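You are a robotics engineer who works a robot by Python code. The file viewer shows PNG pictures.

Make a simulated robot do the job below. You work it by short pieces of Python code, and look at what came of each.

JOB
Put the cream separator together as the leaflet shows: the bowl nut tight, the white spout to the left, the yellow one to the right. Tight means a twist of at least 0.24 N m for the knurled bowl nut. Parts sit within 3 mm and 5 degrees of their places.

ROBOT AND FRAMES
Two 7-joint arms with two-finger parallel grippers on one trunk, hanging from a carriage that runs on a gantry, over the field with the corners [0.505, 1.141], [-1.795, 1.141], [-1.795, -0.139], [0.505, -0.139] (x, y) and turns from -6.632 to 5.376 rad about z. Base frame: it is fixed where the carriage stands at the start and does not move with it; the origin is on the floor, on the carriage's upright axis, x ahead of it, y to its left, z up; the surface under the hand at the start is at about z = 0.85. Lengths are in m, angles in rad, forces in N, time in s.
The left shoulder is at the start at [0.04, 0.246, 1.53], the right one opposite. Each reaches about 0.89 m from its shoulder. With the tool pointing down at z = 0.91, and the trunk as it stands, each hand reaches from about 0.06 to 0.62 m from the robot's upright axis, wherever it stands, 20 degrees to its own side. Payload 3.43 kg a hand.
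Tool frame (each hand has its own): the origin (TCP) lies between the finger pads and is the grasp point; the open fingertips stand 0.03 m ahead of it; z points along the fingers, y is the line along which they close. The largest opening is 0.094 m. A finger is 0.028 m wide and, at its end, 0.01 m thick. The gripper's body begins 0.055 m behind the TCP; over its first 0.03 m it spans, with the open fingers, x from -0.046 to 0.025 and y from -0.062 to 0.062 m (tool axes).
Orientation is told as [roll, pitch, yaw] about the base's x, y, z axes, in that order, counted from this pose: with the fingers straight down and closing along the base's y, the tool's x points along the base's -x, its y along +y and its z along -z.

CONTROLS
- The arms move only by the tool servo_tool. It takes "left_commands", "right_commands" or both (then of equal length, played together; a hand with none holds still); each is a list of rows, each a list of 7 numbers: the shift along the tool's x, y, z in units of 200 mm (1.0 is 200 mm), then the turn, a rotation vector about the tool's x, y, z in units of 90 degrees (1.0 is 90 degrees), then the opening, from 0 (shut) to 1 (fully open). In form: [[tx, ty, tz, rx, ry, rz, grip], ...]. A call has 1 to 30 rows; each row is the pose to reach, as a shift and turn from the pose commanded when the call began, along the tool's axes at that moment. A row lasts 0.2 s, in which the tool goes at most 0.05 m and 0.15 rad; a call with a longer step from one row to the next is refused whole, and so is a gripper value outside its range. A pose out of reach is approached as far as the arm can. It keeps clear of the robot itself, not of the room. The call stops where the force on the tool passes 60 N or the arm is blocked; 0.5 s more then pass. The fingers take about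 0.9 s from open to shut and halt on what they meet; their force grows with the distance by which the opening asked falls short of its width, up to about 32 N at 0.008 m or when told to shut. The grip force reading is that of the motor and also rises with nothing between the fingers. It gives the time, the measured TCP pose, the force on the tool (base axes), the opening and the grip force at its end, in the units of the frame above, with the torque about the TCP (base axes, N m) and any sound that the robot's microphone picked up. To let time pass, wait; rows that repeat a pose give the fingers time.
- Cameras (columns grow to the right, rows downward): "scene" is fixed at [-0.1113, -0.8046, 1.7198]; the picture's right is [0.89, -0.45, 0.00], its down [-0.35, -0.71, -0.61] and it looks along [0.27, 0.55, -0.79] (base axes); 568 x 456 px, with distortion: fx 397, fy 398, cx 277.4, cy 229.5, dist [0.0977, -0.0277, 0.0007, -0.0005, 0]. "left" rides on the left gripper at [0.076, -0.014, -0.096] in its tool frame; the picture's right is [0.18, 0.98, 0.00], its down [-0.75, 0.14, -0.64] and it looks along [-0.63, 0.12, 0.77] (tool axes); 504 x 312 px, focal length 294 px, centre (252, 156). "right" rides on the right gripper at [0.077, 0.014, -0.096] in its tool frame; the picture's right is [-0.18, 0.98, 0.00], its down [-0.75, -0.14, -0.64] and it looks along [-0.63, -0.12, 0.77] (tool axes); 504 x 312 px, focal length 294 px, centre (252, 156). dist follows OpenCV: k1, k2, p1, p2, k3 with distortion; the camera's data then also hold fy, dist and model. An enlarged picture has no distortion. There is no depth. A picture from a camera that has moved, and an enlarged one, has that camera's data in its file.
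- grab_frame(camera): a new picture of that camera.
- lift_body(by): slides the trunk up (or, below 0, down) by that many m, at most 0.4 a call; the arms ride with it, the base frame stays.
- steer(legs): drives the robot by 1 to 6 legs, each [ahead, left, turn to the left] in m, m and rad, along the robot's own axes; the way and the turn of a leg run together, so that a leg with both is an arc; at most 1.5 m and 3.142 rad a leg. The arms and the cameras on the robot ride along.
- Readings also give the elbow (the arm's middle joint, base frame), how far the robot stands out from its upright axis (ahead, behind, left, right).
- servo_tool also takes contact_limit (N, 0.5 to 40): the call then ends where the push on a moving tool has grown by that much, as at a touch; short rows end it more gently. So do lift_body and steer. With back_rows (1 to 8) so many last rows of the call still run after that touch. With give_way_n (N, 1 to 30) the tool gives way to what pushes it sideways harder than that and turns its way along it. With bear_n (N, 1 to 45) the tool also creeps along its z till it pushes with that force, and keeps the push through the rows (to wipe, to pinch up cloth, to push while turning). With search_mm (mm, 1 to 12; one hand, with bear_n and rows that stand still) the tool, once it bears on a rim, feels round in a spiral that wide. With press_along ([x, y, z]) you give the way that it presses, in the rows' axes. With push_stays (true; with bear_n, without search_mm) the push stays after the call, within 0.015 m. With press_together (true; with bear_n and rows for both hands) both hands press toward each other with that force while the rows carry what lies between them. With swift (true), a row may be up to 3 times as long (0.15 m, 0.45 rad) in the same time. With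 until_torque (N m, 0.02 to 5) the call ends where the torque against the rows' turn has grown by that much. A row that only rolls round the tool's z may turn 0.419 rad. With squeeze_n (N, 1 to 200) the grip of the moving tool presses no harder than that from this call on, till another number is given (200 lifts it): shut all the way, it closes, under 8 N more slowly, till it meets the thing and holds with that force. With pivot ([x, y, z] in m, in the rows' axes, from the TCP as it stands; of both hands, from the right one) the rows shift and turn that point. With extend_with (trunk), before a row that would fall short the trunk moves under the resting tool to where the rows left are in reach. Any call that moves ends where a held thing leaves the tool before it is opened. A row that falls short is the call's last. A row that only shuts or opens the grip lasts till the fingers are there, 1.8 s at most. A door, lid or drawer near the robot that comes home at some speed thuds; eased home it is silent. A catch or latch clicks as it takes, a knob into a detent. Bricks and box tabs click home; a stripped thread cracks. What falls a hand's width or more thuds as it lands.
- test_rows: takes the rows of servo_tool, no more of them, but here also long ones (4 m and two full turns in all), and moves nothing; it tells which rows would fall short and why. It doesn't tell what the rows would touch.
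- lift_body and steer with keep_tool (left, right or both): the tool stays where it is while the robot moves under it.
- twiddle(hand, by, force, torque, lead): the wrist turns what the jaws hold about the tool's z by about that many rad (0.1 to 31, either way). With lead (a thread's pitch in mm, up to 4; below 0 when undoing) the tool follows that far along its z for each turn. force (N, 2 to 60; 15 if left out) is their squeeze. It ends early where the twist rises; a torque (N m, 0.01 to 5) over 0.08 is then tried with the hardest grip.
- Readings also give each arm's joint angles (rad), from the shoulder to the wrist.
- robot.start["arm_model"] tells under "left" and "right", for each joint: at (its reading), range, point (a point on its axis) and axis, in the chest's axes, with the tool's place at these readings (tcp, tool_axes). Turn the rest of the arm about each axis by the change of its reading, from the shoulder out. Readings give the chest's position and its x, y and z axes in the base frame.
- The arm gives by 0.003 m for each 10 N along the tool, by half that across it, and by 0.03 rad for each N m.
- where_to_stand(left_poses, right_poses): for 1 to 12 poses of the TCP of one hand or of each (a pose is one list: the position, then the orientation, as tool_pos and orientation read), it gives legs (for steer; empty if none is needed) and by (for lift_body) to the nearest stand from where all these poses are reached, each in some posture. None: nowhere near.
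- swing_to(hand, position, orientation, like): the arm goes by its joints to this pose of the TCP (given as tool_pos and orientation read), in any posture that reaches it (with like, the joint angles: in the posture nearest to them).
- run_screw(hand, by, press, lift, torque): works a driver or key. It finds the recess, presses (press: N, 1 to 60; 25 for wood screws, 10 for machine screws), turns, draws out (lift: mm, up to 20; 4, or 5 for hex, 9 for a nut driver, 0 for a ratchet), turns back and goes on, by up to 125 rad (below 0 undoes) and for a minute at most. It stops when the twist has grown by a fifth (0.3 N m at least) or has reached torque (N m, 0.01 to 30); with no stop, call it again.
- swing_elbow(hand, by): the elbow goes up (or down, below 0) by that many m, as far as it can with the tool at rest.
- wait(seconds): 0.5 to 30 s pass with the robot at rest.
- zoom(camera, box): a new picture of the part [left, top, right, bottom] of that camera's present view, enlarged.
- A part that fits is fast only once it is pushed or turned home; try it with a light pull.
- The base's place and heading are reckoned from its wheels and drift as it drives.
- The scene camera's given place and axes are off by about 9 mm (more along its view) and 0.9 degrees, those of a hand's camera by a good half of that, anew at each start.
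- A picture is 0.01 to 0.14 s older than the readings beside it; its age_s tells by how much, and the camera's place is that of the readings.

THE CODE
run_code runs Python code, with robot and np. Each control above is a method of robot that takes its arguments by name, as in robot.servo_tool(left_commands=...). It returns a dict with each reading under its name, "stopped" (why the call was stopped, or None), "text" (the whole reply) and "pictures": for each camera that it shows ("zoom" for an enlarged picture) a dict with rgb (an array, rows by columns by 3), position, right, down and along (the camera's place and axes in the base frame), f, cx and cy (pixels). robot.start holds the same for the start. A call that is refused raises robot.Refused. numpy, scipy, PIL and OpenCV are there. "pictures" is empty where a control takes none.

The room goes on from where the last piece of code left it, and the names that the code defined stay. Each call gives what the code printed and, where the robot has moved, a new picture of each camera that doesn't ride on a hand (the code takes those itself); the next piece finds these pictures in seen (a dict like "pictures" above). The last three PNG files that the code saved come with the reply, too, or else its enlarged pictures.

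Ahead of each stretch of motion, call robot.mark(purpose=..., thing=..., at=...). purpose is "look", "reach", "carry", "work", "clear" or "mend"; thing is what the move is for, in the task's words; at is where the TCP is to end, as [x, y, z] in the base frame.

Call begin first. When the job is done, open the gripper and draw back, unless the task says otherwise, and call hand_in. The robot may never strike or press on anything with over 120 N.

Request:
begin()

```text
The code runs in /workdir/runs/start0.
clock: 0.0
left_tool_pos: [0.4602, -0.0545, 1.1544]
left_orientation: [-0.002, 0.001, 0.0]
left_force: [-0.4, 0.3, 0.3]
left_moment: [-0.01, 0.0, -0.01]
left_finger_gap: 0.0938
left_grasp_force: 0.1
left_joint angles: [0.414, -0.192, -0.707, 1.515, 0.335, -1.972, 0.408]
left_elbow: [0.1961, 0.1611, 1.2386]
right_tool_pos: [0.3128, -0.4241, 1.228]
right_orientation: [0.001, 0.0, 0.002]
right_force: [-0.4, -0.1, -0.1]
right_moment: [-0.01, -0.02, 0.01]
right_finger_gap: 0.0938
right_grasp_force: 0.0
right_joint angles: [-0.302, 1.808, 0.021, 2.251, -1.204, -0.002, 2.29]
right_elbow: [0.0937, -0.5743, 1.5989]
trunk travel left (down, up): [-0.683, 0.098]
robot x, y, heading: [-0.0019, -0.0003, 0.004]
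stands out: [0.511, 0.094, 0.313, 0.655]
chest position: [0.0006, 0.0005, 1.5303]
chest axes: [[1.0, 0.0, 0.0], [0.0, 1.0, 0.0], [0.0, 0.0, 1.0]]
at 0 s; pictures: scene
```

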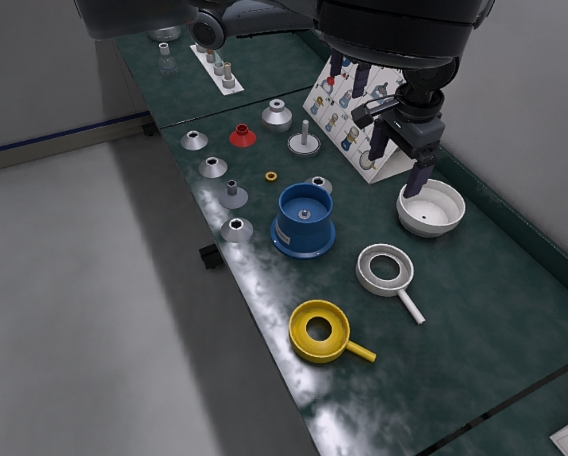

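```python
from PIL import Image
import numpy as np, cv2
print(robot.start.keys())
print({k:v for k,v in robot.start.items() if k not in ('pictures','text')})
def save(p,name,s=1):
    im=Image.fromarray(p['rgb'].astype(np.uint8))
    if s!=1: im=im.resize((int(im.width*s),int(im.height*s)),Image.LANCZOS)
    im.save(name)
L0=robot.grab_frame(camera='left')['pictures']['left']
R0=robot.grab_frame(camera='right')['pictures']['right']
S0=robot.grab_frame(camera='scene')['pictures']['scene']
print({k:v for k,v in L0.items() if k!='rgb'})
print({k:v for k,v in S0.items() if k!='rgb'})
save(L0,'L0.png',2);save(R0,'R0.png',2);save(S0,'S0.png',2)
```

```text
dict_keys(['stopped', 'text', 'clock', 'left_tool_pos', 'left_orientation', 'left_force', 'left_moment', 'left_finger_gap', 'left_grasp_force', 'left_joint angles', 'left_elbow', 'right_tool_pos', 'right_orientation', 'right_force', 'right_moment', 'right_finger_gap', 'right_grasp_force', 'right_joint angles', 'right_elbow', 'trunk travel left (down, up)', 'robot x, y, heading', 'stands out', 'chest position', 'chest axes', 'pictures', 'arm_model'])
{'stopped': None, 'clock': 0.0, 'left_tool_pos': [0.4602, -0.0545, 1.1544], 'left_orientation': [-0.002, 0.001, 0.0], 'left_force': [-0.4, 0.3, 0.3], 'left_moment': [-0.01, 0.0, -0.01], 'left_finger_gap': 0.0938, 'left_grasp_force': 0.1, 'left_joint angles': [0.414, -0.192, -0.707, 1.515, 0.335, -1.972, 0.408], 'left_elbow': [0.1961, 0.1611, 1.2386], 'right_tool_pos': [0.3128, -0.4241, 1.228], 'right_orientation': [0.001, 0.0, 0.002], 'right_force': [-0.4, -0.1, -0.1], 'right_moment': [-0.01, -0.02, 0.01], 'right_finger_gap': 0.0938, 'right_grasp_force': 0.0, 'right_joint angles': [-0.302, 1.808, 0.021, 2.251, -1.204, -0.002, 2.29], 'right_elbow': [0.0937, -0.5743, 1.5989], 'trunk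 travel left (down, up)': [-0.683, 0.098], 'robot x, y, heading': [-0.0019, -0.0003, 0.004], 'stands out': [0.511, 0.094, 0.313, 0.655], 'chest position': [0.0006, 0.0005, 1.5303], 'chest axes': [[1.0, 0.0, 0.0], [0.0, 1.0, 0.0], [0.0, 0.0, 1.0]], 'arm_model': {'left': {'at': [0.41434, -0.19234, -0.70738, 1.51512, 0.33545, -1.97222, 0.40876], 'range': [[-1.15192, 2.96706], [-0.40143, 2.56563], [-2.56563, 2.56563], [0.03491, 2.51327], [-1.46608, 1.46608], [-2.00713, 2.00713], [-3.00197, 3.00197]], 'point': [[0.04, 0.1732, 0.0], [0.04, 0.2462, 0.0], [0.0802, 0.2268, -0.0913], [0.1941, 0.1615, -0.2913], [0.394, -0.0266, -0.2156], [0.46, -0.0552, -0.1851], [0.46, -0.0552, -0.2401]], 'axis': [[0.0, -1.0, 0.0], [0.9154, 0.0, 0.4025], [-0.3951, 0.1911, 0.8985], [-0.6533, -0.7461, -0.1286], [-0.3586, 0.1553, 0.9205], [-0.3975, -0.9176, 0.0], [0.0, 0.0, 1.0]], 'slides': [False, False, False, False, False, False, False], 'tcp': [0.46, -0.0552, -0.3751], 'tool_axes': [[-1.0, 0.0, 0.0], [0.0, 1.0, 0.0], [0.0, 0.0, -1.0]]}, 'right': {'at': [-0.30229, 1.80816, 0.02059, 2.25182, -1.2048, -0.0014, 2.29057], 'range': [[-1.15192, 2.96706], [-0.40143, 2.56563], [-2.56563, 2.56563], [0.03491, 2.51327], [-1.46608, 1.46608], [-2.00713, 2.00713], [-3.00197, 3.00197]], 'point': [[0.04, -0.1732, 0.0], [0.04, -0.2462, 0.0], [0.0471, -0.345, 0.0228], [0.0937, -0.5753, 0.0673], [0.3131, -0.4246, -0.0339], [0.313, -0.4245, -0.1121], [0.313, -0.4245, -0.1671]], 'axis': [[0.0, -1.0, 0.0], [-0.9547, 0.0, 0.2977], [0.07, -0.972, 0.2244], [0.2697, 0.235, 0.9338], [0.659, -0.7521, -0.001], [0.7521, 0.659, 0.0001], [0.0003, -0.0002, -1.0]], 'slides': [False, False, False, False, False, False, False], 'tcp': [0.3131, -0.4246, -0.3021], 'tool_axes': [[-1.0, 0.0002, -0.0003], [0.0002, 1.0, -0.0002], [0.0003,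 -0.0002, -1.0]]}}}
{'position': array([ 0.3823, -0.0714,  1.2509]), 'right': array([-0.1854,  0.9827, -0.0013]), 'down': array([0.7532, 0.143 , 0.6421]), 'along': array([ 0.6312,  0.1181, -0.7666]), 'f': 293.7, 'cx': 252.0, 'cy': 156.0, 'age_s': 0.029}
{'position': array([-0.1113, -0.8046,  1.7198]), 'right': array([ 0.8947, -0.4466,  0.    ]), 'down': array([-0.3525, -0.7062, -0.614 ]), 'along': array([ 0.2742,  0.5493, -0.7893]), 'f': 397.0, 'cx': 277.4, 'cy': 229.5, 'fy': 398.0, 'dist': array([ 0.0977, -0.0277,  0.0007, -0.0005,  0.    ]), 'model': 'radial', 'age_s': 0.03}
at 0 s; pictures: L0.png, R0.png, S0.png
```

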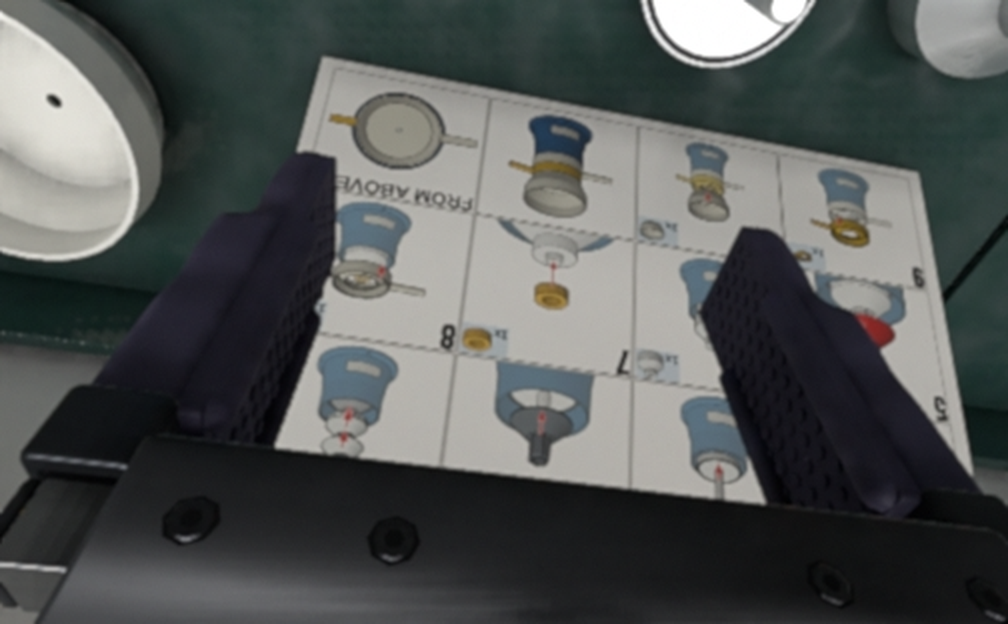

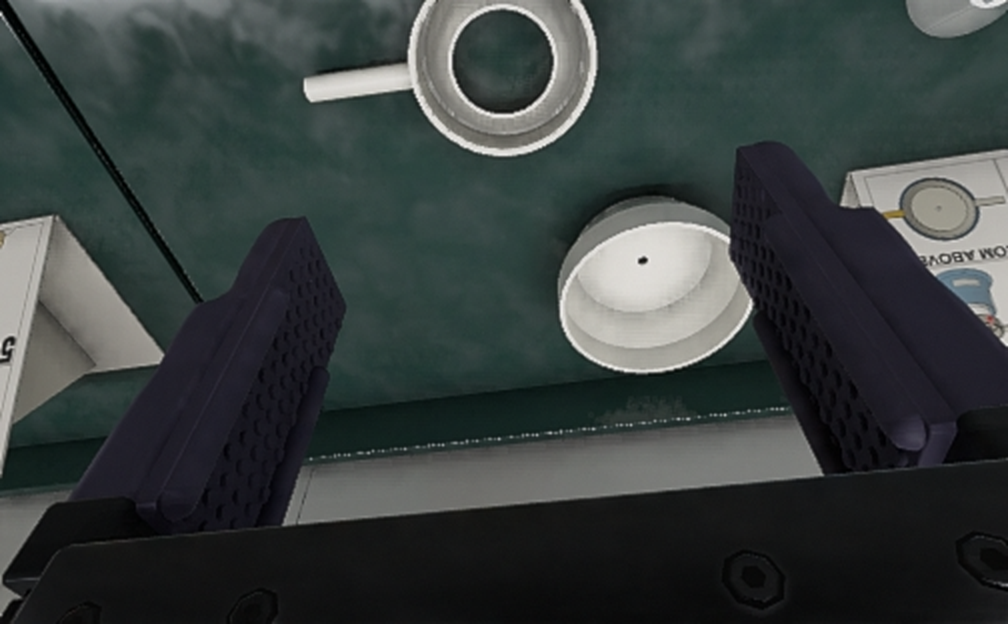

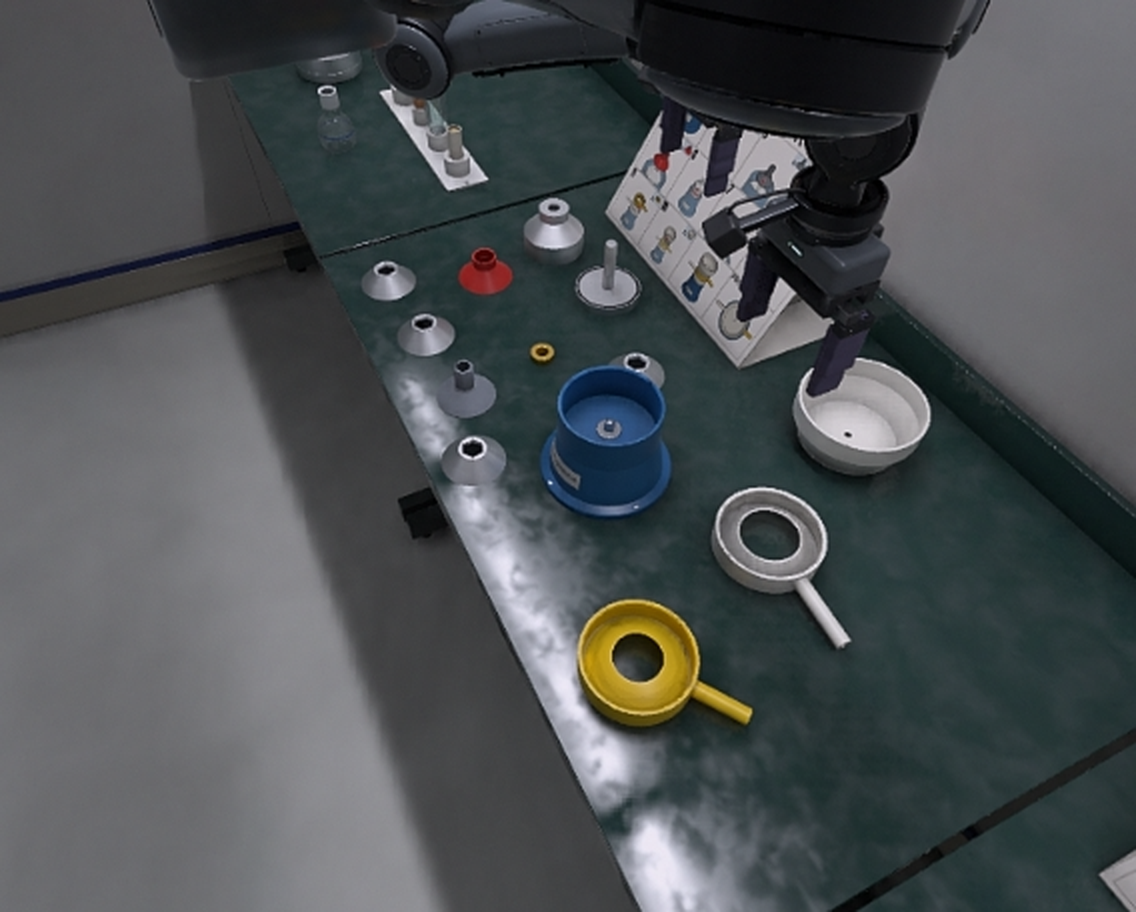

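```python
def zoom(cam,box,name=None,rot=False,s=1):
    p=robot.zoom(camera=cam,box=list(box))['pictures']['zoom']
    if name:
        im=Image.fromarray(p['rgb'].astype(np.uint8))
        if rot: im=im.rotate(180)
        if s!=1: im=im.resize((int(im.width*s),int(im.height*s)),Image.LANCZOS)
        im.save(name)
    return p
z=zoom('scene',(295,45,425,190),'z1.png',s=2)
print({k:v for k,v in z.items() if k!='rgb'}, z['rgb'].shape)
z=zoom('left',(130,20,330,240),'z2.png',rot=True,s=2)
print({k:v for k,v in z.items() if k!='rgb'}, z['rgb'].shape)
z=zoom('left',(300,50,500,260),'z3.png',rot=True,s=2)
```

```text
{'position': array([-0.1113, -0.8046,  1.7198]), 'right': array([ 0.8947, -0.4466,  0.    ]), 'down': array([-0.3525, -0.7062, -0.614 ]), 'along': array([ 0.2742,  0.5493, -0.7893]), 'f': 1268.3, 'cx': 23.5, 'cy': 577.4, 'age_s': 0.03} (453, 568, 3)
{'position': array([ 0.3823, -0.0714,  1.2509]), 'right': array([-0.1854,  0.9827, -0.0013]), 'down': array([0.7532, 0.143 , 0.6421]), 'along': array([ 0.6312,  0.1181, -0.7666]), 'f': 416.5, 'cx': 283.2, 'cy': 192.9, 'age_s': 0.029} (312, 504, 3)
at 0 s; pictures: z1.png, z2.png, z3.png
```

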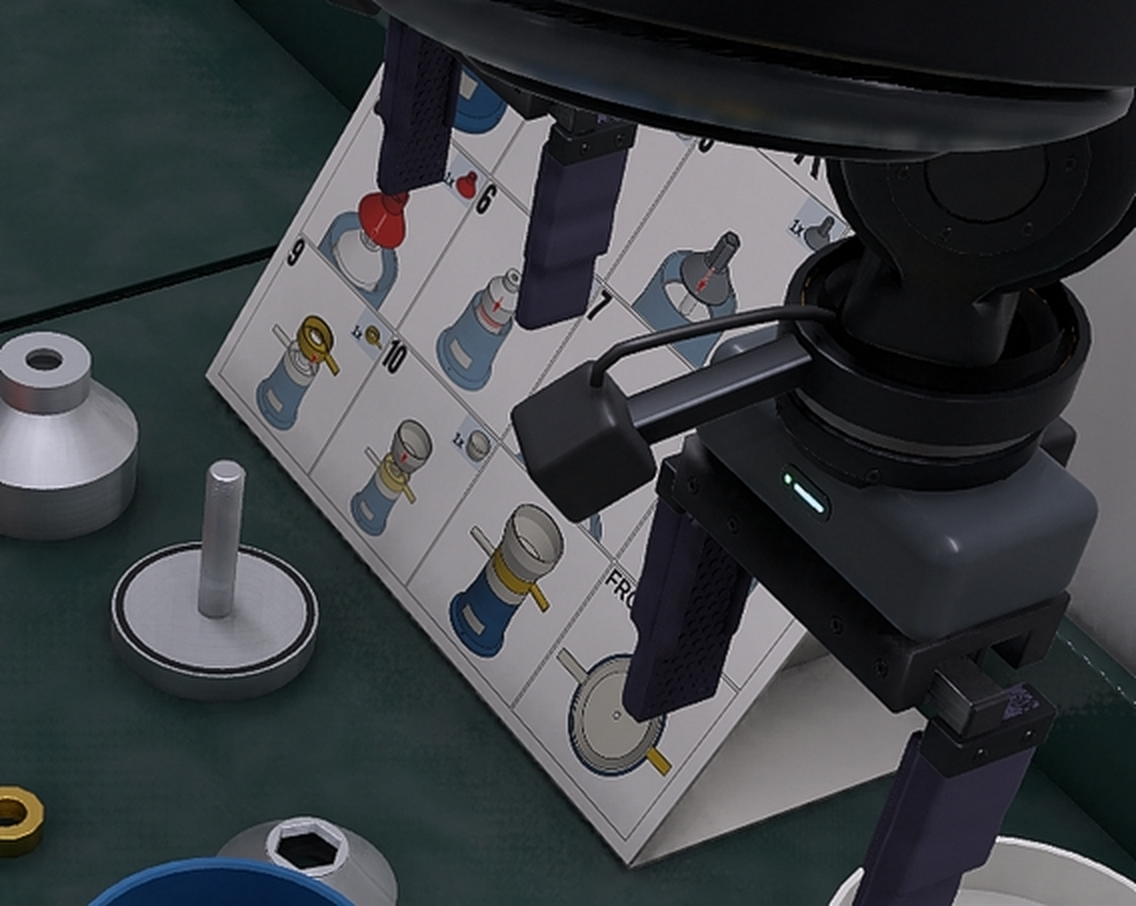

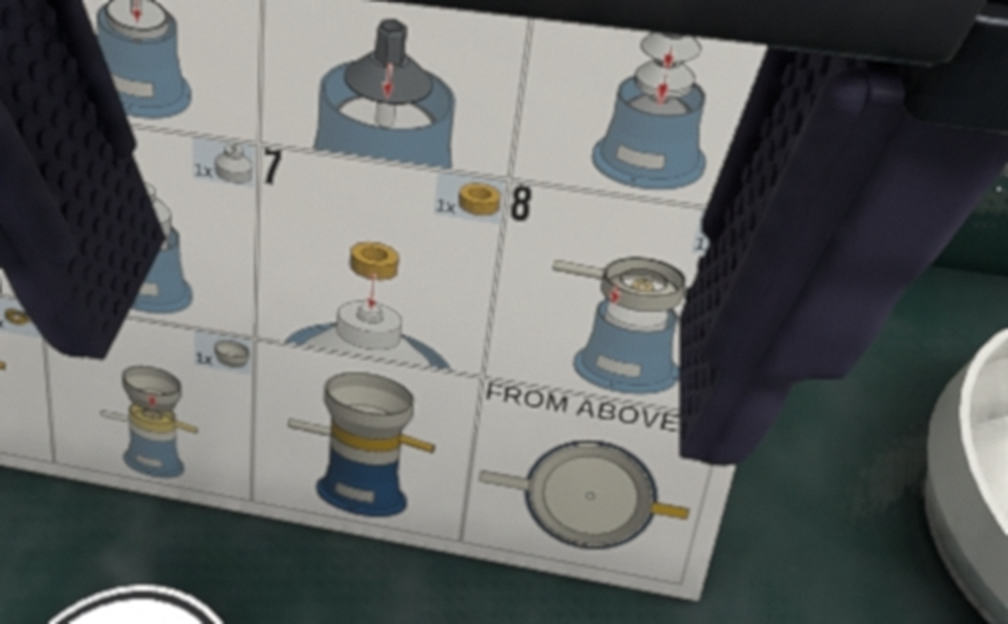

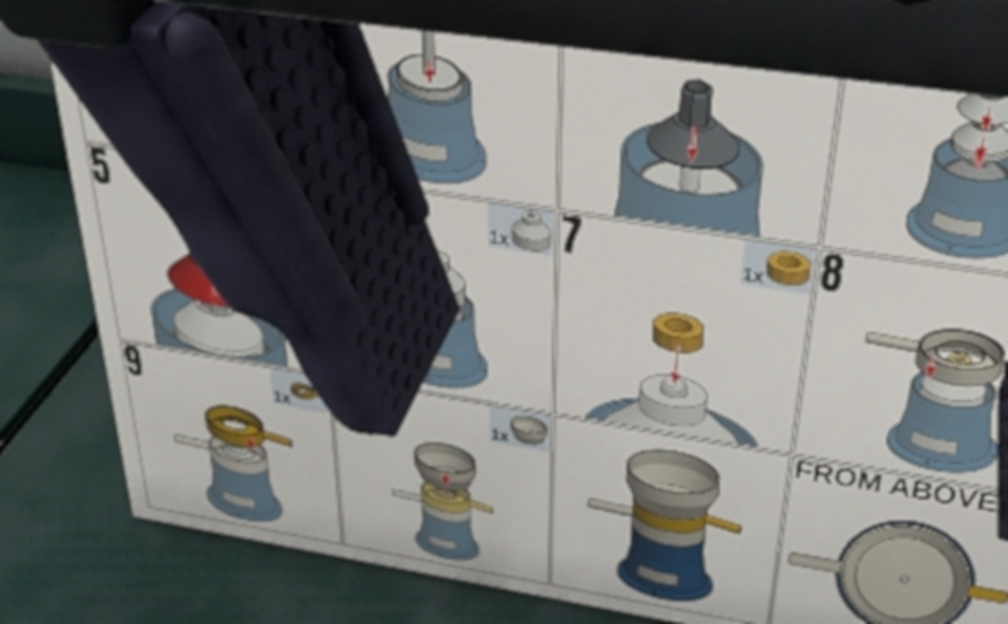

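```python
Z1=zoom('scene',(170,90,330,215),'z1.png',s=2)
Z2=zoom('scene',(205,165,345,265),'z2.png',s=2)
Z3=zoom('scene',(275,170,475,370),'z3.png',s=2)
```

```text
at 0 s; pictures: z1.png, z2.png, z3.png
```

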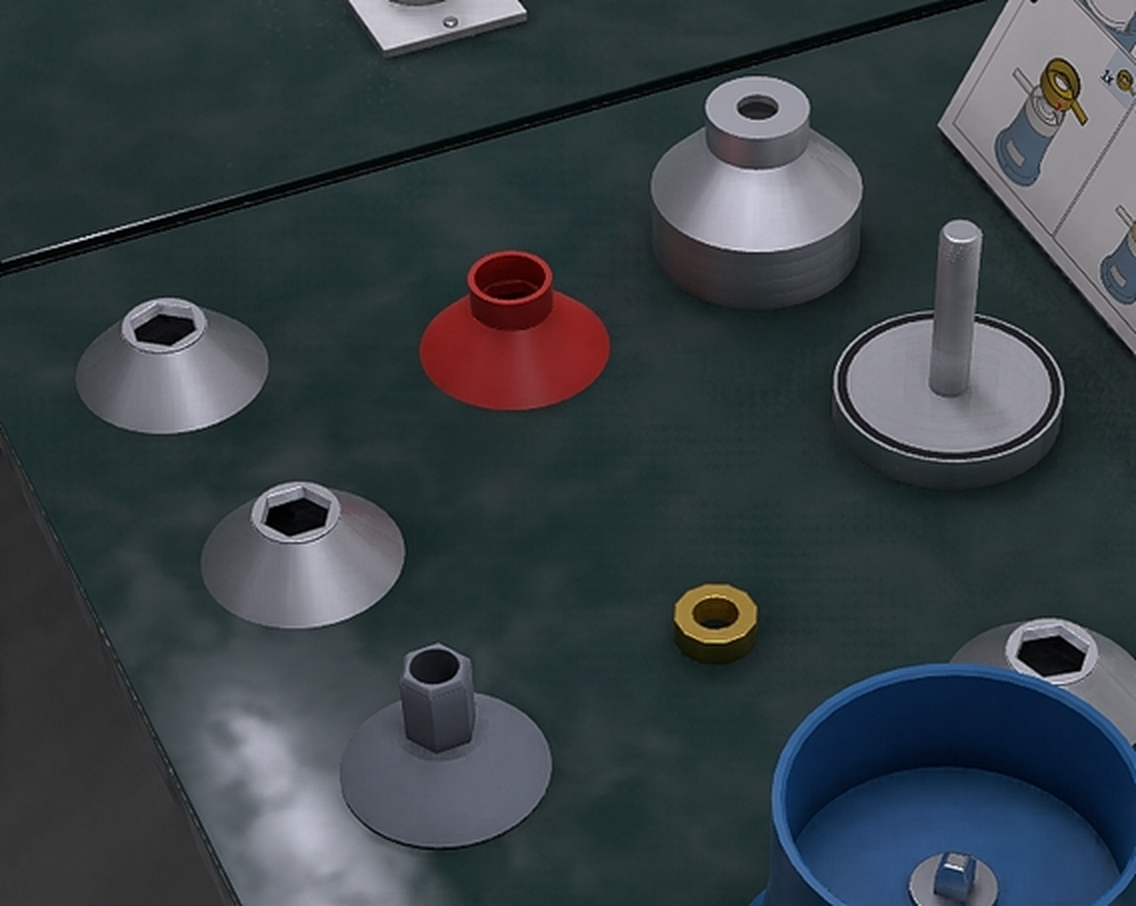

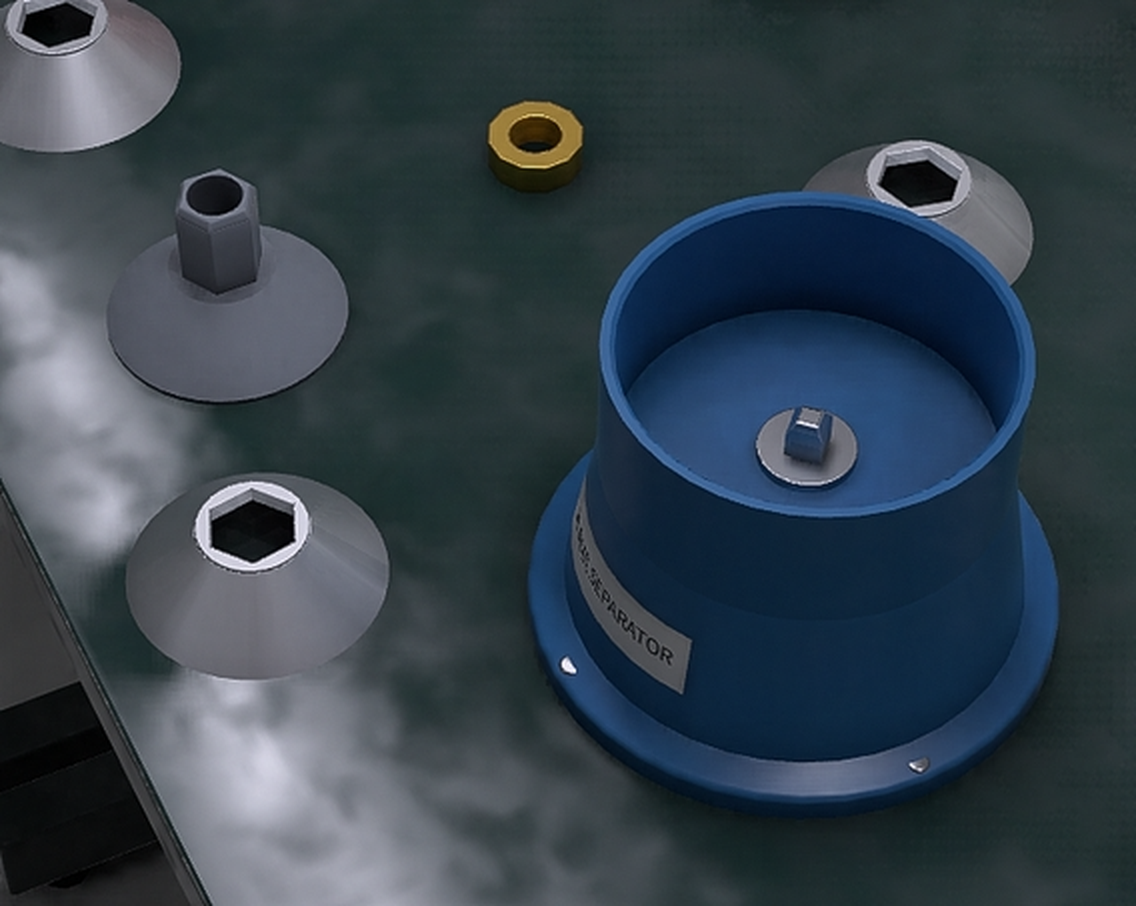

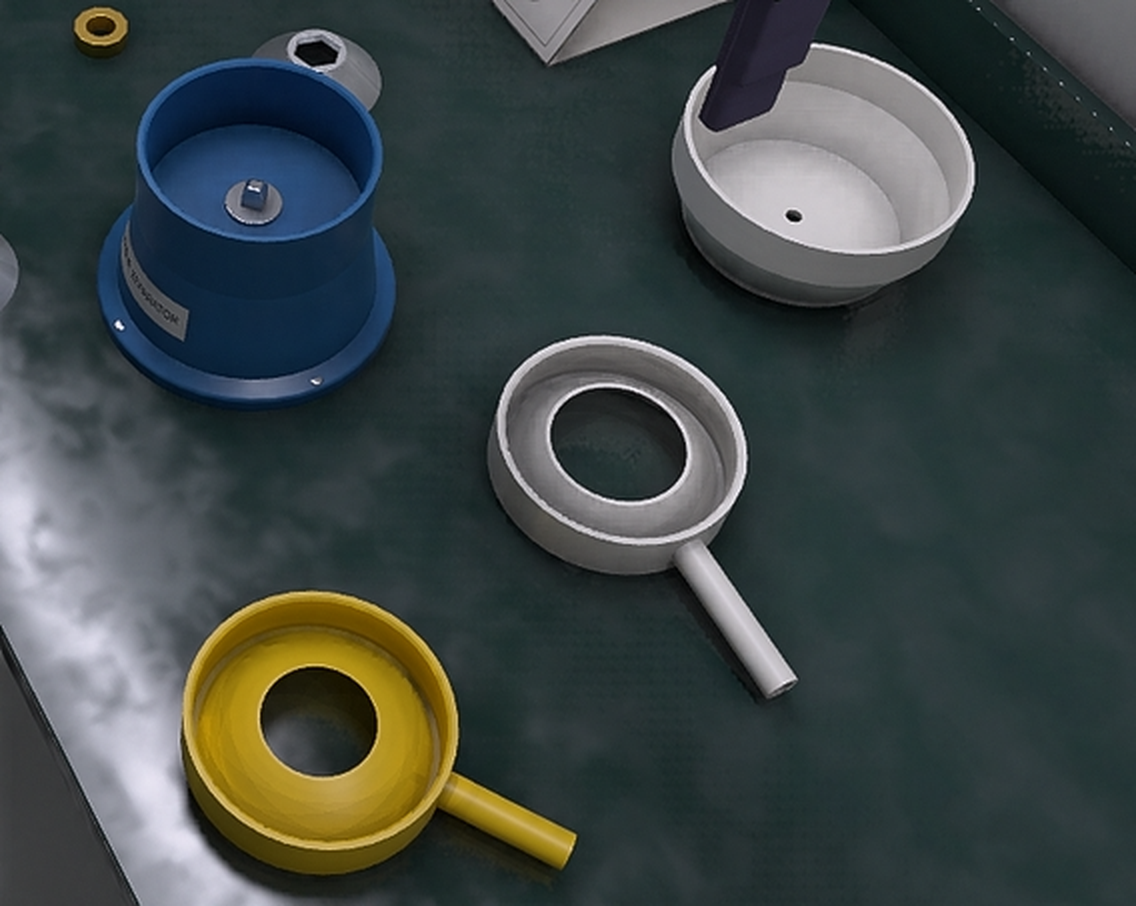

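```python
def ray(p,u,v):
    d=p['along']+p['right']*(u-p['cx'])/p['f']+p['down']*(v-p['cy'])/p['f']
    return d/np.linalg.norm(d)
def hit(p,u,v,z):
    d=ray(p,u,v); t=(z-p['position'][2])/d[2]
    return p['position']+t*d
def proj(p,X):
    X=np.atleast_2d(X)-p['position']
    a=X@p['along']
    return np.c_[p['cx']+p['f']*(X@p['right'])/a, p['cy']+p['f']*(X@p['down'])/a]
def zc(cam,c,w,h=None):
    if h is None: h=w*(456/568 if cam=='scene' else 312/504)
    return zoom(cam,(c[0]-w/2,c[1]-h/2,c[0]+w/2,c[1]+h/2))
SZ={}
cent={'base':(304,138),'hood':(277,116),'red':(242,135),'d1':(194,140),'d2':(213,167),'dist':(233,193),'d3':(237,230),'nut':(271,177),'d4':(318,186),'house':(303,220),'white':(392,283),'yellow':(330,331),'tank':(431,208)}
for k,c in cent.items():
    w=100 if k in('house','white','yellow','tank') else 60
    if k in('white','yellow','house'): w=115
    SZ[k]=zc('scene',c,w)
    print(k,SZ[k]['f'],SZ[k]['rgb'].shape)
def mosaic(ps,name,cols=2,s=1):
    ims=[p['rgb'].astype(np.uint8) if isinstance(p,dict) else p for p in ps]
    H=max(i.shape[0] for i in ims);W=max(i.shape[1] for i in ims)
    rows=(len(ims)+cols-1)//cols
    M=np.zeros((rows*H,cols*W,3),np.uint8)
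    for n,i in enumerate(ims):
        r,c=divmod(n,cols);M[r*H:r*H+i.shape[0],c*W:c*W+i.shape[1]]=i
    im=Image.fromarray(M)
    if s!=1: im=im.resize((int(im.width*s),int(im.height*s)),Image.LANCZOS)
    im.save(name)
mosaic([SZ[k] for k in('base','hood','red','dist')],'m1.png')
mosaic([SZ[k] for k in('d1','d2','d3','d4')],'m2.png')
mosaic([SZ[k] for k in('house','white','yellow','tank')],'m3.png')
```

```text
base 3770.7 (453, 568, 3)
hood 3775.6 (453, 568, 3)
red 3780.6 (453, 568, 3)
d1 3771.3 (453, 568, 3)
d2 3752.6 (453, 568, 3)
dist 3746.4 (453, 568, 3)
d3 3740.3 (453, 568, 3)
nut 3758.8 (453, 568, 3)
d4 3752.6 (453, 568, 3)
house 1955.4 (453, 568, 3)
white 1965.5 (453, 568, 3)
yellow 1976.8 (453, 568, 3)
tank 2265.0 (453, 568, 3)
at 0 s; pictures: m1.png, m2.png, m3.png
```

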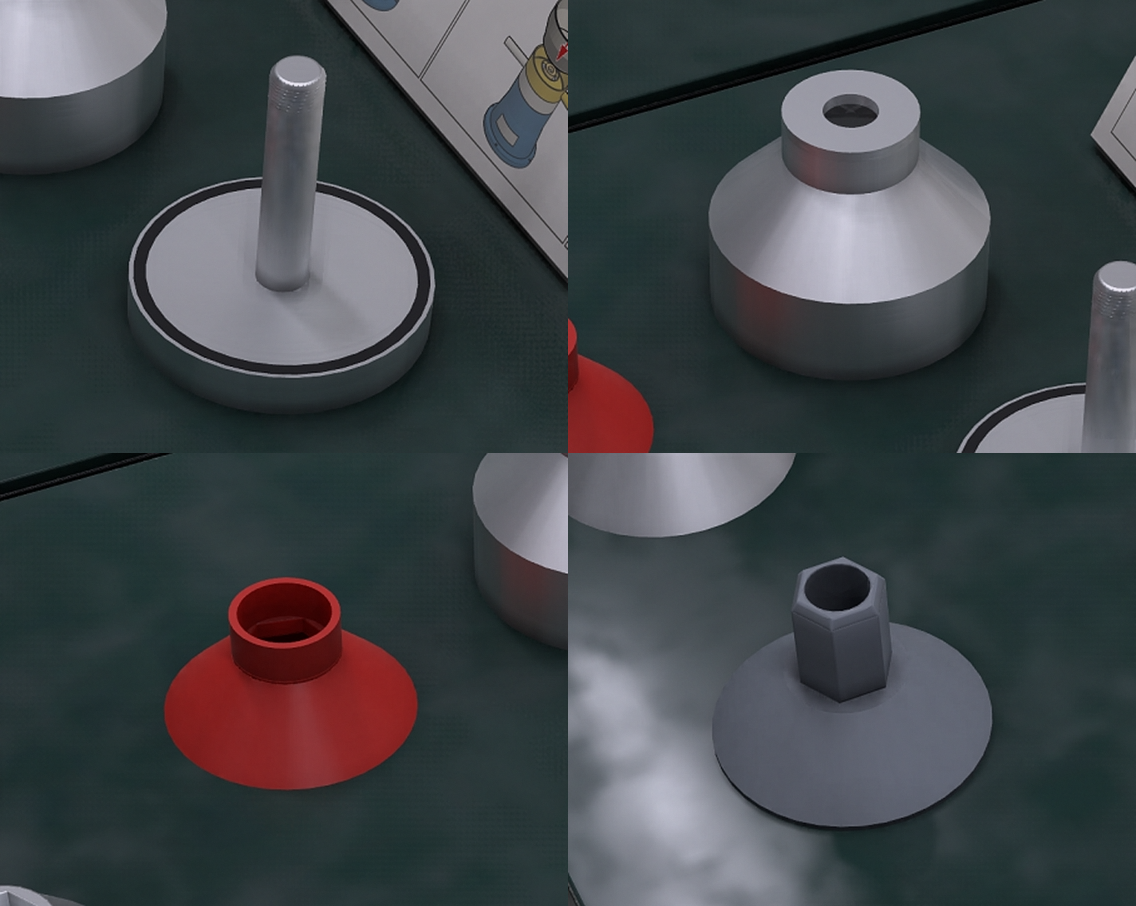

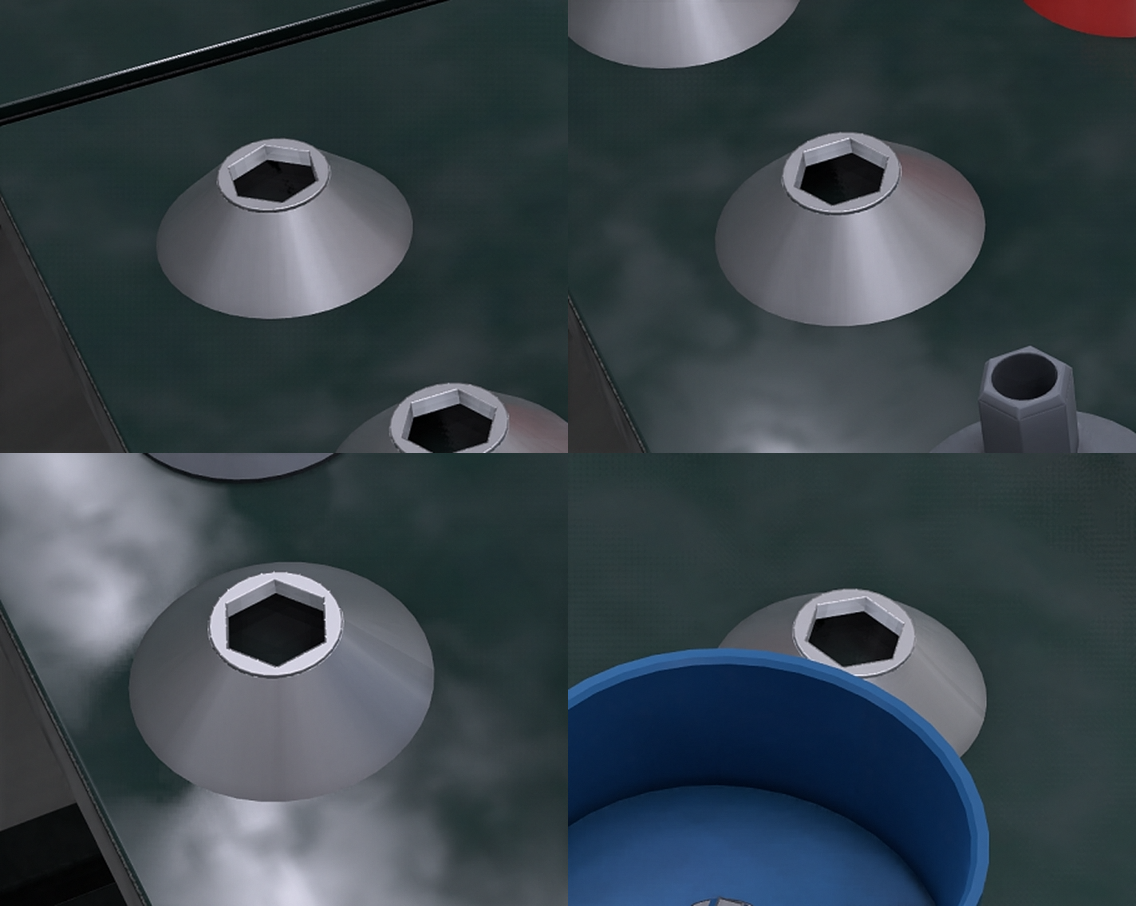

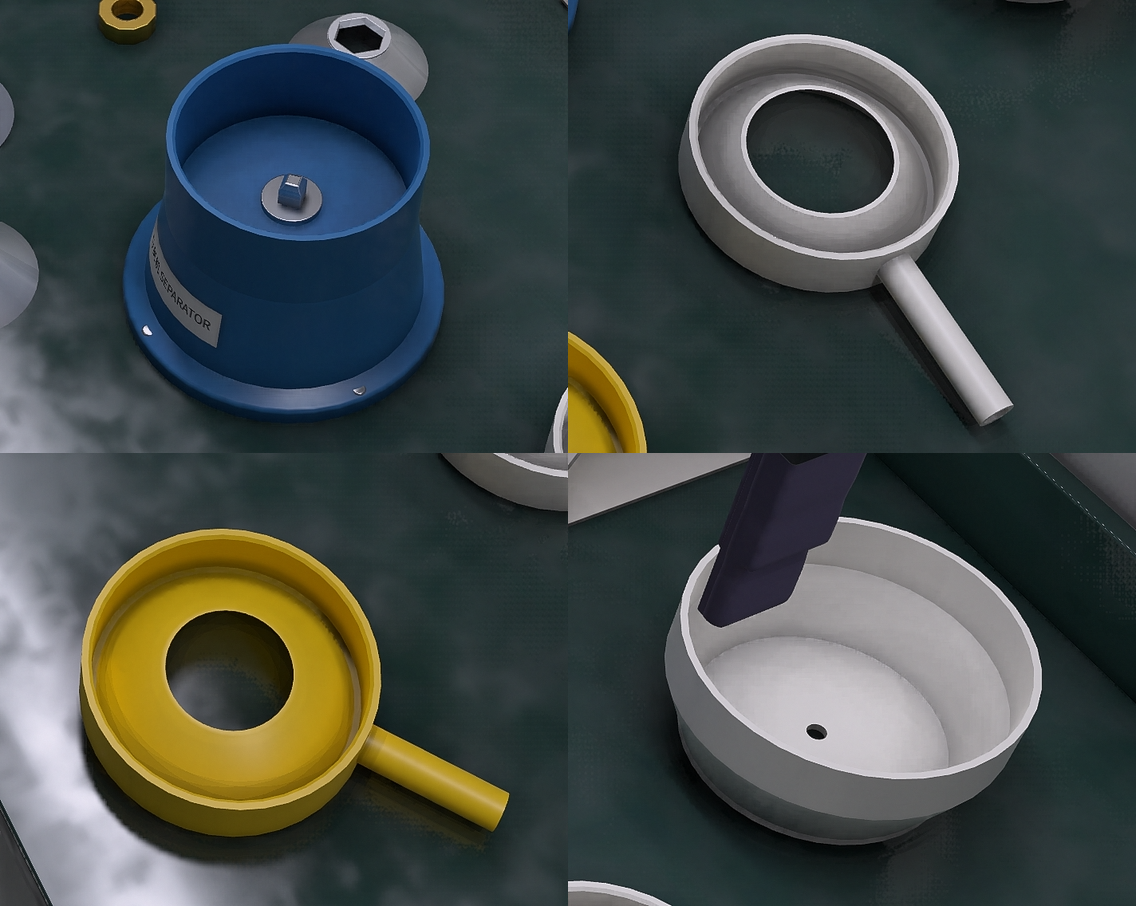

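```python
from scipy.optimize import least_squares
from scipy.ndimage import map_coordinates, gaussian_filter
def fitc(P):
    P=np.array(P)[:,:2]
    A=np.c_[2*P,np.ones(len(P))];b=(P**2).sum(1)
    s=np.linalg.lstsq(A,b,rcond=None)[0]
    return s[:2],np.sqrt(s[2]+s[0]**2+s[1]**2)
def circ_pts(p,px,z,off=(0,0)):
    return fitc([hit(p,u-off[0],v-off[1],z) for u,v in px])
def stack(p,bot,others,off=(0,0),z0=0.85,name=''):
    c,r=circ_pts(p,bot,z0,off)
    print(name,'bottom',c.round(4),'D',round(2*r,4))
    for nm,px in others.items():
        zs=np.arange(z0-0.01,z0+0.25,0.0005)
        res=[circ_pts(p,px,z,off) for z in zs]
        e=[np.linalg.norm(q[0]-c) for q in res];i=int(np.argmin(e))
        print('   ',nm,'h',round(zs[i]-z0,4),'D',round(2*res[i][1],4),'err',round(e[i],4))
    return c
O=[(0,0),(568,0),(0,453),(568,453)]
stack(SZ['base'],[(128,315),(170,380),(290,413),(400,372),(431,320)],{'top':[(129,272),(200,187),(290,376),(435,282),(380,206),(180,350)],'stud':[(273,70),(300,56),(325,72),(298,86)]},O[0],name='base')
stack(SZ['hood'],[(710,292),(760,358),(850,380),(940,357),(987,295)],{'shoulder':[(709,215),(760,283),(850,303),(940,282),(990,215)],'top':[(782,110),(850,70),(920,110),(850,152)],'hole':[(823,110),(850,94),(879,110),(850,127)],'neckbot':[(783,152),(850,193),(918,152)]},O[1],name='hood')
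stack(SZ['red'],[(165,710),(205,770),(290,790),(380,763),(418,705)],{'top':[(229,613),(285,577),(341,612),(285,648)],'neckbot':[(232,650),(286,684),(342,648)]},O[2],name='red')
stack(SZ['dist'],[(713,735),(760,807),(845,829),(945,795),(992,718)],{'hole':[(804,587),(838,563),(871,587),(836,610)],'hex':[(843,557),(885,578),(880,610),(833,622),(794,604),(801,571)]},O[3],name='dist')
stack(SZ['d1'],[(157,243),(200,302),(275,319),(370,292),(413,228)],{'top':[(218,177),(275,138),(329,172),(272,210)]},O[0],name='d1')
stack(SZ['d2'],[(715,240),(760,307),(840,326),(940,297),(986,225)],{'top':[(783,175),(845,132),(901,170),(840,212)]},O[1],name='d2')
stack(SZ['d3'],[(129,690),(180,775),(275,801),(385,765),(434,675),(290,562)],{'top':[(210,626),(276,572),(342,621),(275,675)]},O[2],name='d3')
stack(SZ['house'],[(124,295),(170,378),(285,422),(400,378),(443,300)],{'top':[(167,140),(295,44),(430,145),(300,241),(210,210),(390,212)],'floor':[(184,160),(230,125),(295,115),(360,133),(407,180)],'washer':[(262,198),(291,174),(321,198),(291,221)]},O[0],name='house')
stack(SZ['white'],[(680,180),(720,253),(820,292),(880,281),(945,215)],{'top':[(689,120),(805,34),(959,165),(840,259),(745,222),(900,68)],'hole':[(747,140),(810,89),(895,160),(830,213)]},O[1],name='white')
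stack(SZ['yellow'],[(81,700),(130,797),(230,837),(320,810),(370,745)],{'top':[(82,665),(220,529),(381,680),(235,808),(130,565),(330,575)],'hole':[(165,667),(226,610),(294,672),(232,731)]},O[2],name='yellow')
stack(SZ['tank'],[(680,735),(740,810),(850,845),(920,830)],{'top':[(680,615),(850,518),(1042,680),(900,779),(750,725),(980,580)]},O[3],name='tank')
print(hit(SZ['nut'],284,226,0.857))
mosaic([SZ['nut'],zc('scene',(304,214),30),zc('scene',(283,232),40),zc('scene',(330,245),40)],'m1.png')
```

```text
base bottom [0.4207 0.0696] D 0.1052
    top h 0.016 D 0.1052 err 0.0002
    stud h 0.1005 D 0.0164 err 0.0017
hood bottom [0.3977 0.2205] D 0.1018
    shoulder h 0.0335 D 0.1014 err 0.0004
    top h 0.077 D 0.0485 err 0.0009
    hole h 0.077 D 0.0196 err 0.0009
    neckbot h 0.06 D 0.048 err 0.0007
red bottom [0.2605 0.2002] D 0.0895
    top h 0.041 D 0.0388 err 0.0005
    neckbot h 0.0255 D 0.0384 err 0.0003
dist bottom [ 0.1269 -0.0342] D 0.0872
    hole h 0.0605 D 0.0199 err 0.001
    hex h 0.059 D 0.0287 err 0.0015
d1 bottom [0.1103 0.2571] D 0.0896
    top h 0.0265 D 0.0387 err 0.0001
d2 bottom [0.1198 0.1116] D 0.09
    top h 0.026 D 0.0385 err 0.0003
d3 bottom [ 0.0899 -0.1504] D 0.0893
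    top h 0.026 D 0.0381 err 0.0004
house bottom [ 0.2483 -0.2393] D 0.1777
    top h 0.1255 D 0.1332 err 0.0017
    floor h 0.0715 D 0.1306 err 0.0012
    washer h 0.0785 D 0.0318 err 0.0009
white bottom [ 0.3691 -0.4418] D 0.1373
    top h 0.031 D 0.1334 err 0.0003
    hole h 0.024 D 0.0743 err 0.0006
yellow bottom [ 0.1413 -0.5096] D 0.1366
    top h 0.0295 D 0.1337 err 0.0008
    hole h 0.0235 D 0.0585 err 0.0009
tank bottom [ 0.5804 -0.3449] D 0.1407
    top h 0.0665 D 0.1649 err 0.0013
[ 0.26166096 -0.01355718  0.857     ]
at 0 s; pictures: m1.png
```

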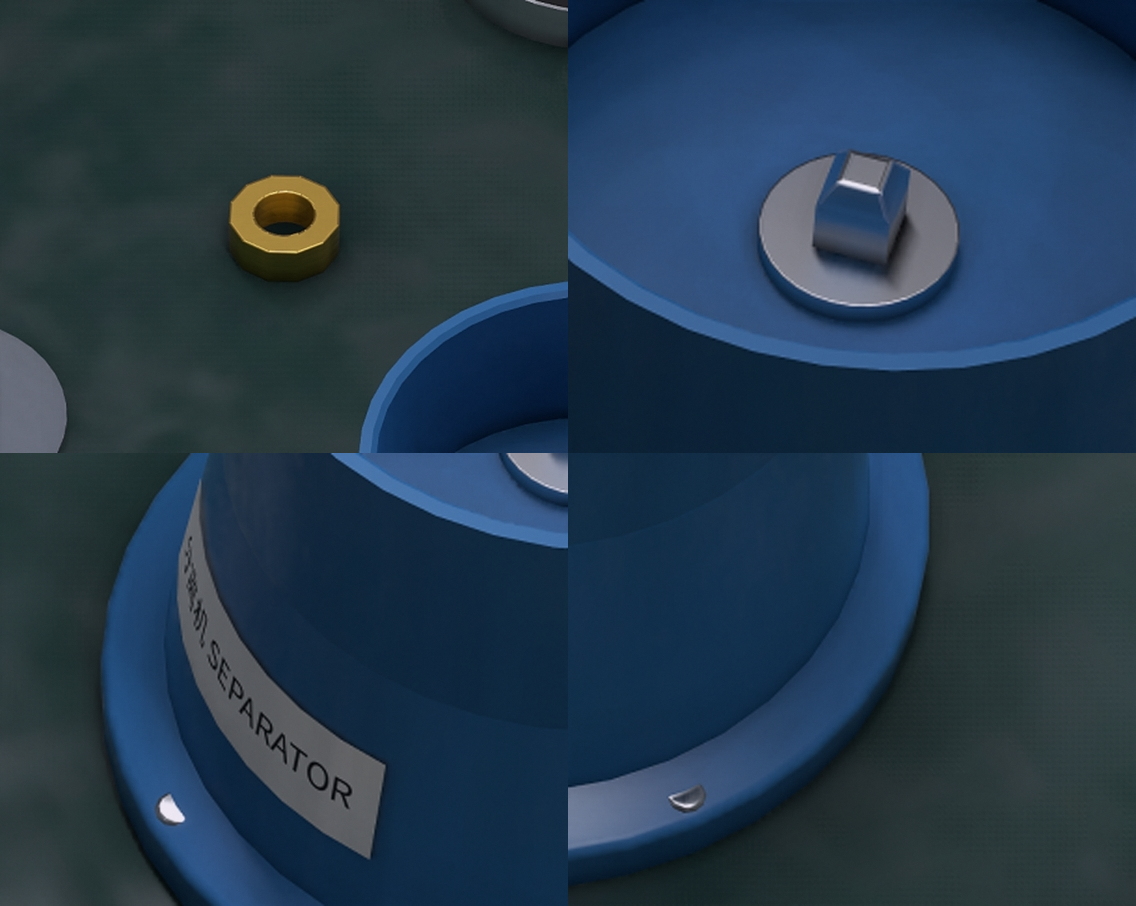

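```python
from scipy.spatial.transform import Rotation as Rot, Slerp
RB=np.diag([-1.,1,-1])
def R_of(o): return Rot.from_euler('xyz',o).as_matrix()@RB
def o_of(R): return Rot.from_matrix(R@RB).as_euler('xyz')
ST=dict(robot.start)
def upd(r):
    for k,v in r.items():
        if k not in('pictures',): ST[k]=v
    return r
def pose(h): return np.array(ST[h+'_tool_pos'],float),R_of(ST[h+'_orientation'])
def row(p0,R0,p,R,g):
    return list(R0.T@(np.array(p)-p0)/0.2)+list(Rot.from_matrix(R0.T@R).as_rotvec()/(np.pi/2))+[float(g)]
def test(h,poses):
    p0,R0=pose(h)
    rows=[row(p0,R0,p,R_of([0,0,y]),1) for p,y in poses]
    r=robot.test_rows(**{h+'_commands':rows})
    return r['text']
print('d4',circ_pts(SZ['d4'],[(793,633),(852,588),(914,636),(880,673)],0.876,O[3]))
zl=zoom('scene',(295,45,425,190))
print('leaflet',hit(zl,207/2,377/2,0.85),hit(zl,630/2,866/2,0.85))
print('leaflet L',hit(L0,323/2,56/2,0.85),hit(L0,918/2,172/2,0.85))
H=[0.248,-0.239]
print(test('left',[([0.42,0.07,1.05],0),([0.42,0.07,0.955],0),([0.42,0.07,1.12],0),(H+[1.12],0),(H+[1.0],0),(H+[1.0],-0.8),(H+[1.0],0.8)]))
for nm,p in dict(dist=[0.127,-0.034],d1=[0.11,0.257],d2=[0.12,0.11],d3=[0.09,-0.15],d4=[0.35,-0.11],red=[0.26,0.2],hood=[0.4,0.22]).items():
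    print(nm,test('left',[(p+[1.1],0),(p+[0.88],0),(p+[1.1],0),(H+[1.12],0),(H+[1.0],0)]))
```

```text
d4 (array([ 0.37142204, -0.1084036 ]), np.float64(0.01922605940580228))
leaflet [0.52361219 0.26294946 0.85      ] [ 0.51737781 -0.16734756  0.85      ]
leaflet L [ 0.52029875 -0.16607515  0.85      ] [0.522101   0.26681952 0.85      ]
left hand would fall short: row 3, 4, 5, 6, 7 (row 3: the arm would meet the robot's body; short by 0.03 m and 0.0 rad; no clear posture reaches the last pose from here; it does with the tool turned by [-0.367, -0.384, 0.0] rad about the base axes; with extend_with the robot looks for a place from which the rows are in reach)
dist left hand would fall short: row 4, 5 (row 4: the arm would meet the robot's body; short by 0.1 m and 0.0 rad; no clear posture reaches the last pose from here; it does with the tool turned by [-0.262, 0.0, 0.0] rad about the base axes; with extend_with the robot looks for a place from which the rows are in reach)
d1 left hand would fall short: row 1, 2, 3, 4, 5 (row 1: joint 6 at its end (1 is at the shoulder); short by 0.412 m and 0.0 rad; no clear posture reaches the last pose from here; it does with the tool turned by [-0.262, 0.0, 0.0] rad about the base axes; with extend_with the robot looks for a place from which the rows are in reach)
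d2 left hand would fall short: row 1, 4, 5 (row 1: joint 6 at its end (1 is at the shoulder); short by 0.317 m and 0.0 rad; no clear posture reaches the last pose from here; it does with the tool turned by [-0.262, 0.0, 0.0] rad about the base axes; with extend_with the robot looks for a place from which the rows are in reach)
d3 left hand would fall short: row 4, 5 (row 4: the arm would meet the robot's body; short by 0.135 m and 0.0 rad; no clear posture reaches the last pose from here; it does with the tool turned by [-0.262, 0.0, 0.0] rad about the base axes; with extend_with the robot looks for a place from which the rows are in reach)
d4 left hand would fall short: row 2, 3, 4, 5 (row 2: the arm would meet the robot's body; short by 0.22 m and 0.0 rad; no clear posture reaches the last pose from here; it does with the tool turned by [-0.262, 0.0, 0.0] rad about the base axes; with extend_with the robot looks for a place from which the rows are in reach)
red left hand would fall short: row 1, 3, 4, 5 (row 1: joint 6 at its end (1 is at the shoulder); short by 0.245 m and 0.0 rad; no clear posture reaches the last pose from here; it does with the tool turned by [-0.262, 0.0, 0.0] rad about the base axes; with extend_with the robot looks for a place from which the rows are in reach)
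hood left hand would fall short: row 1, 3, 4, 5 (row 1: the arm would meet the robot's body; short by 0.177 m and 0.0 rad; no clear posture reaches the last pose from here; it does with the tool turned by [-0.262, 0.0, 0.0] rad about the base axes; with extend_with the robot looks for a place from which the rows are in reach)
at 0 s; pictures: scene, 027_zoom.png
```

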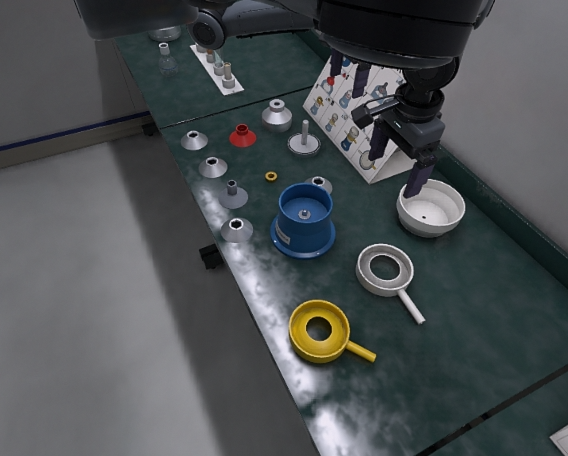

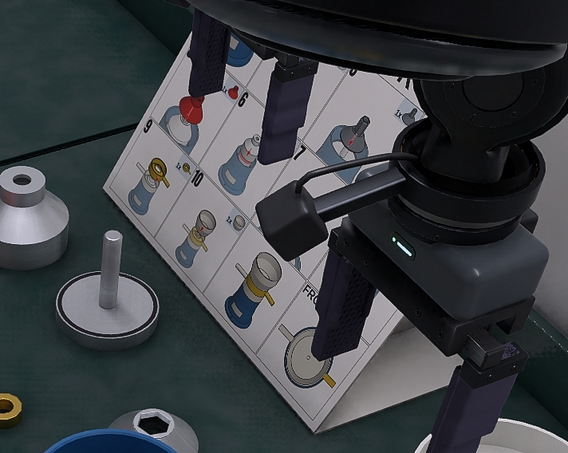

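```python
AM=robot.start['arm_model']
def fk(h,q,full=False):
    m=AM[h];R=np.eye(3);t=np.zeros(3);pts=[];axs=[]
    for i in range(7):
        a=np.array(m['axis'][i]);a=a/np.linalg.norm(a);p=np.array(m['point'][i])
        pts.append(R@p+t);axs.append(R@a)
        Ri=Rot.from_rotvec(a*(q[i]-m['at'][i])).as_matrix()
        t=R@(p-Ri@p)+t;R=R@Ri
    P=R@np.array(m['tcp'])+t;Rt=R@np.array(m['tool_axes']).T
    return (P,Rt,np.array(pts),np.array(axs)) if full else (P,Rt)
def ik(h,p,R,q0,w=0.02):
    rg=np.array(AM[h]['range'])
    def f(q):
        P,Rt=fk(h,q)
        return np.r_[(P-p)*10,Rot.from_matrix(Rt@R.T).as_rotvec()*3,w*(q-q0)]
    s=least_squares(f,np.clip(q0,rg[:,0]+.03,rg[:,1]-.03),bounds=(rg[:,0]+.02,rg[:,1]-.02))
    return s.x,np.linalg.norm(s.fun[:6])
print(fk('right',np.zeros(7),True))
PK=dict(base=[0.421,0.07,0.955],dist=[0.127,-0.034,0.92],d1=[0.11,0.257,0.903],d2=[0.12,0.11,0.903],d3=[0.09,-0.15,0.903],d4=[0.371,-0.108,0.903],red=[0.26,0.2,0.907],hood=[0.398,0.22,0.94],nut=[0.262,-0.014,0.882])
ps=[v+[0,0,0] for v in PK.values()]+[H+[1.0,0,0,0],H+[1.14,0,0,0]]
print(robot.where_to_stand(right_poses=ps)['text'])
print(robot.where_to_stand(left_poses=ps)['text'])
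print(robot.where_to_stand(right_poses=ps+[[0.51,-0.345,0.92,0,0,0]])['text'])
```

```text
(array([ 0.04005077, -0.24623009, -0.88996803]), array([[-1.00000005e+00, -1.91205727e-04,  5.26895078e-05],
       [-1.91137507e-04,  1.00000001e+00,  1.56238114e-04],
       [-5.26793704e-05,  1.56168033e-04, -1.00000005e+00]]), array([[ 0.04      , -0.1732    ,  0.        ],
       [ 0.04      , -0.2462    ,  0.        ],
       [ 0.0399928 , -0.24617841, -0.10164492],
       [ 0.07124418, -0.2461569 , -0.33873826],
       [ 0.03989911, -0.24622084, -0.62176789],
       [ 0.03996209, -0.24619196, -0.69996798],
       [ 0.03998413, -0.24617821, -0.75496798]]), array([[ 0.00000000e+00, -1.00000000e+00,  0.00000000e+00],
       [-1.00000000e+00,  0.00000000e+00, -1.95543780e-05],
       [ 4.46729117e-05,  8.34174567e-05, -9.99999996e-01],
       [ 7.91284783e-05, -9.99999993e-01, -8.71339497e-05],
       [-9.99999991e-01, -1.34131649e-04, -8.73646679e-07],
       [ 1.34231785e-04, -9.99999980e-01, -1.50060831e-04],
       [ 5.26895043e-05,  1.56238104e-04, -9.99999986e-01]]))
legs: [[0.075, 0.15, 0.0]]
by: 0.0
legs: [[0.0, -0.1359, 0.0]]
by: 0.0
legs: [[0.075, 0.15, 0.0]]
by: 0.0
at 0 s; pictures: scene
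```

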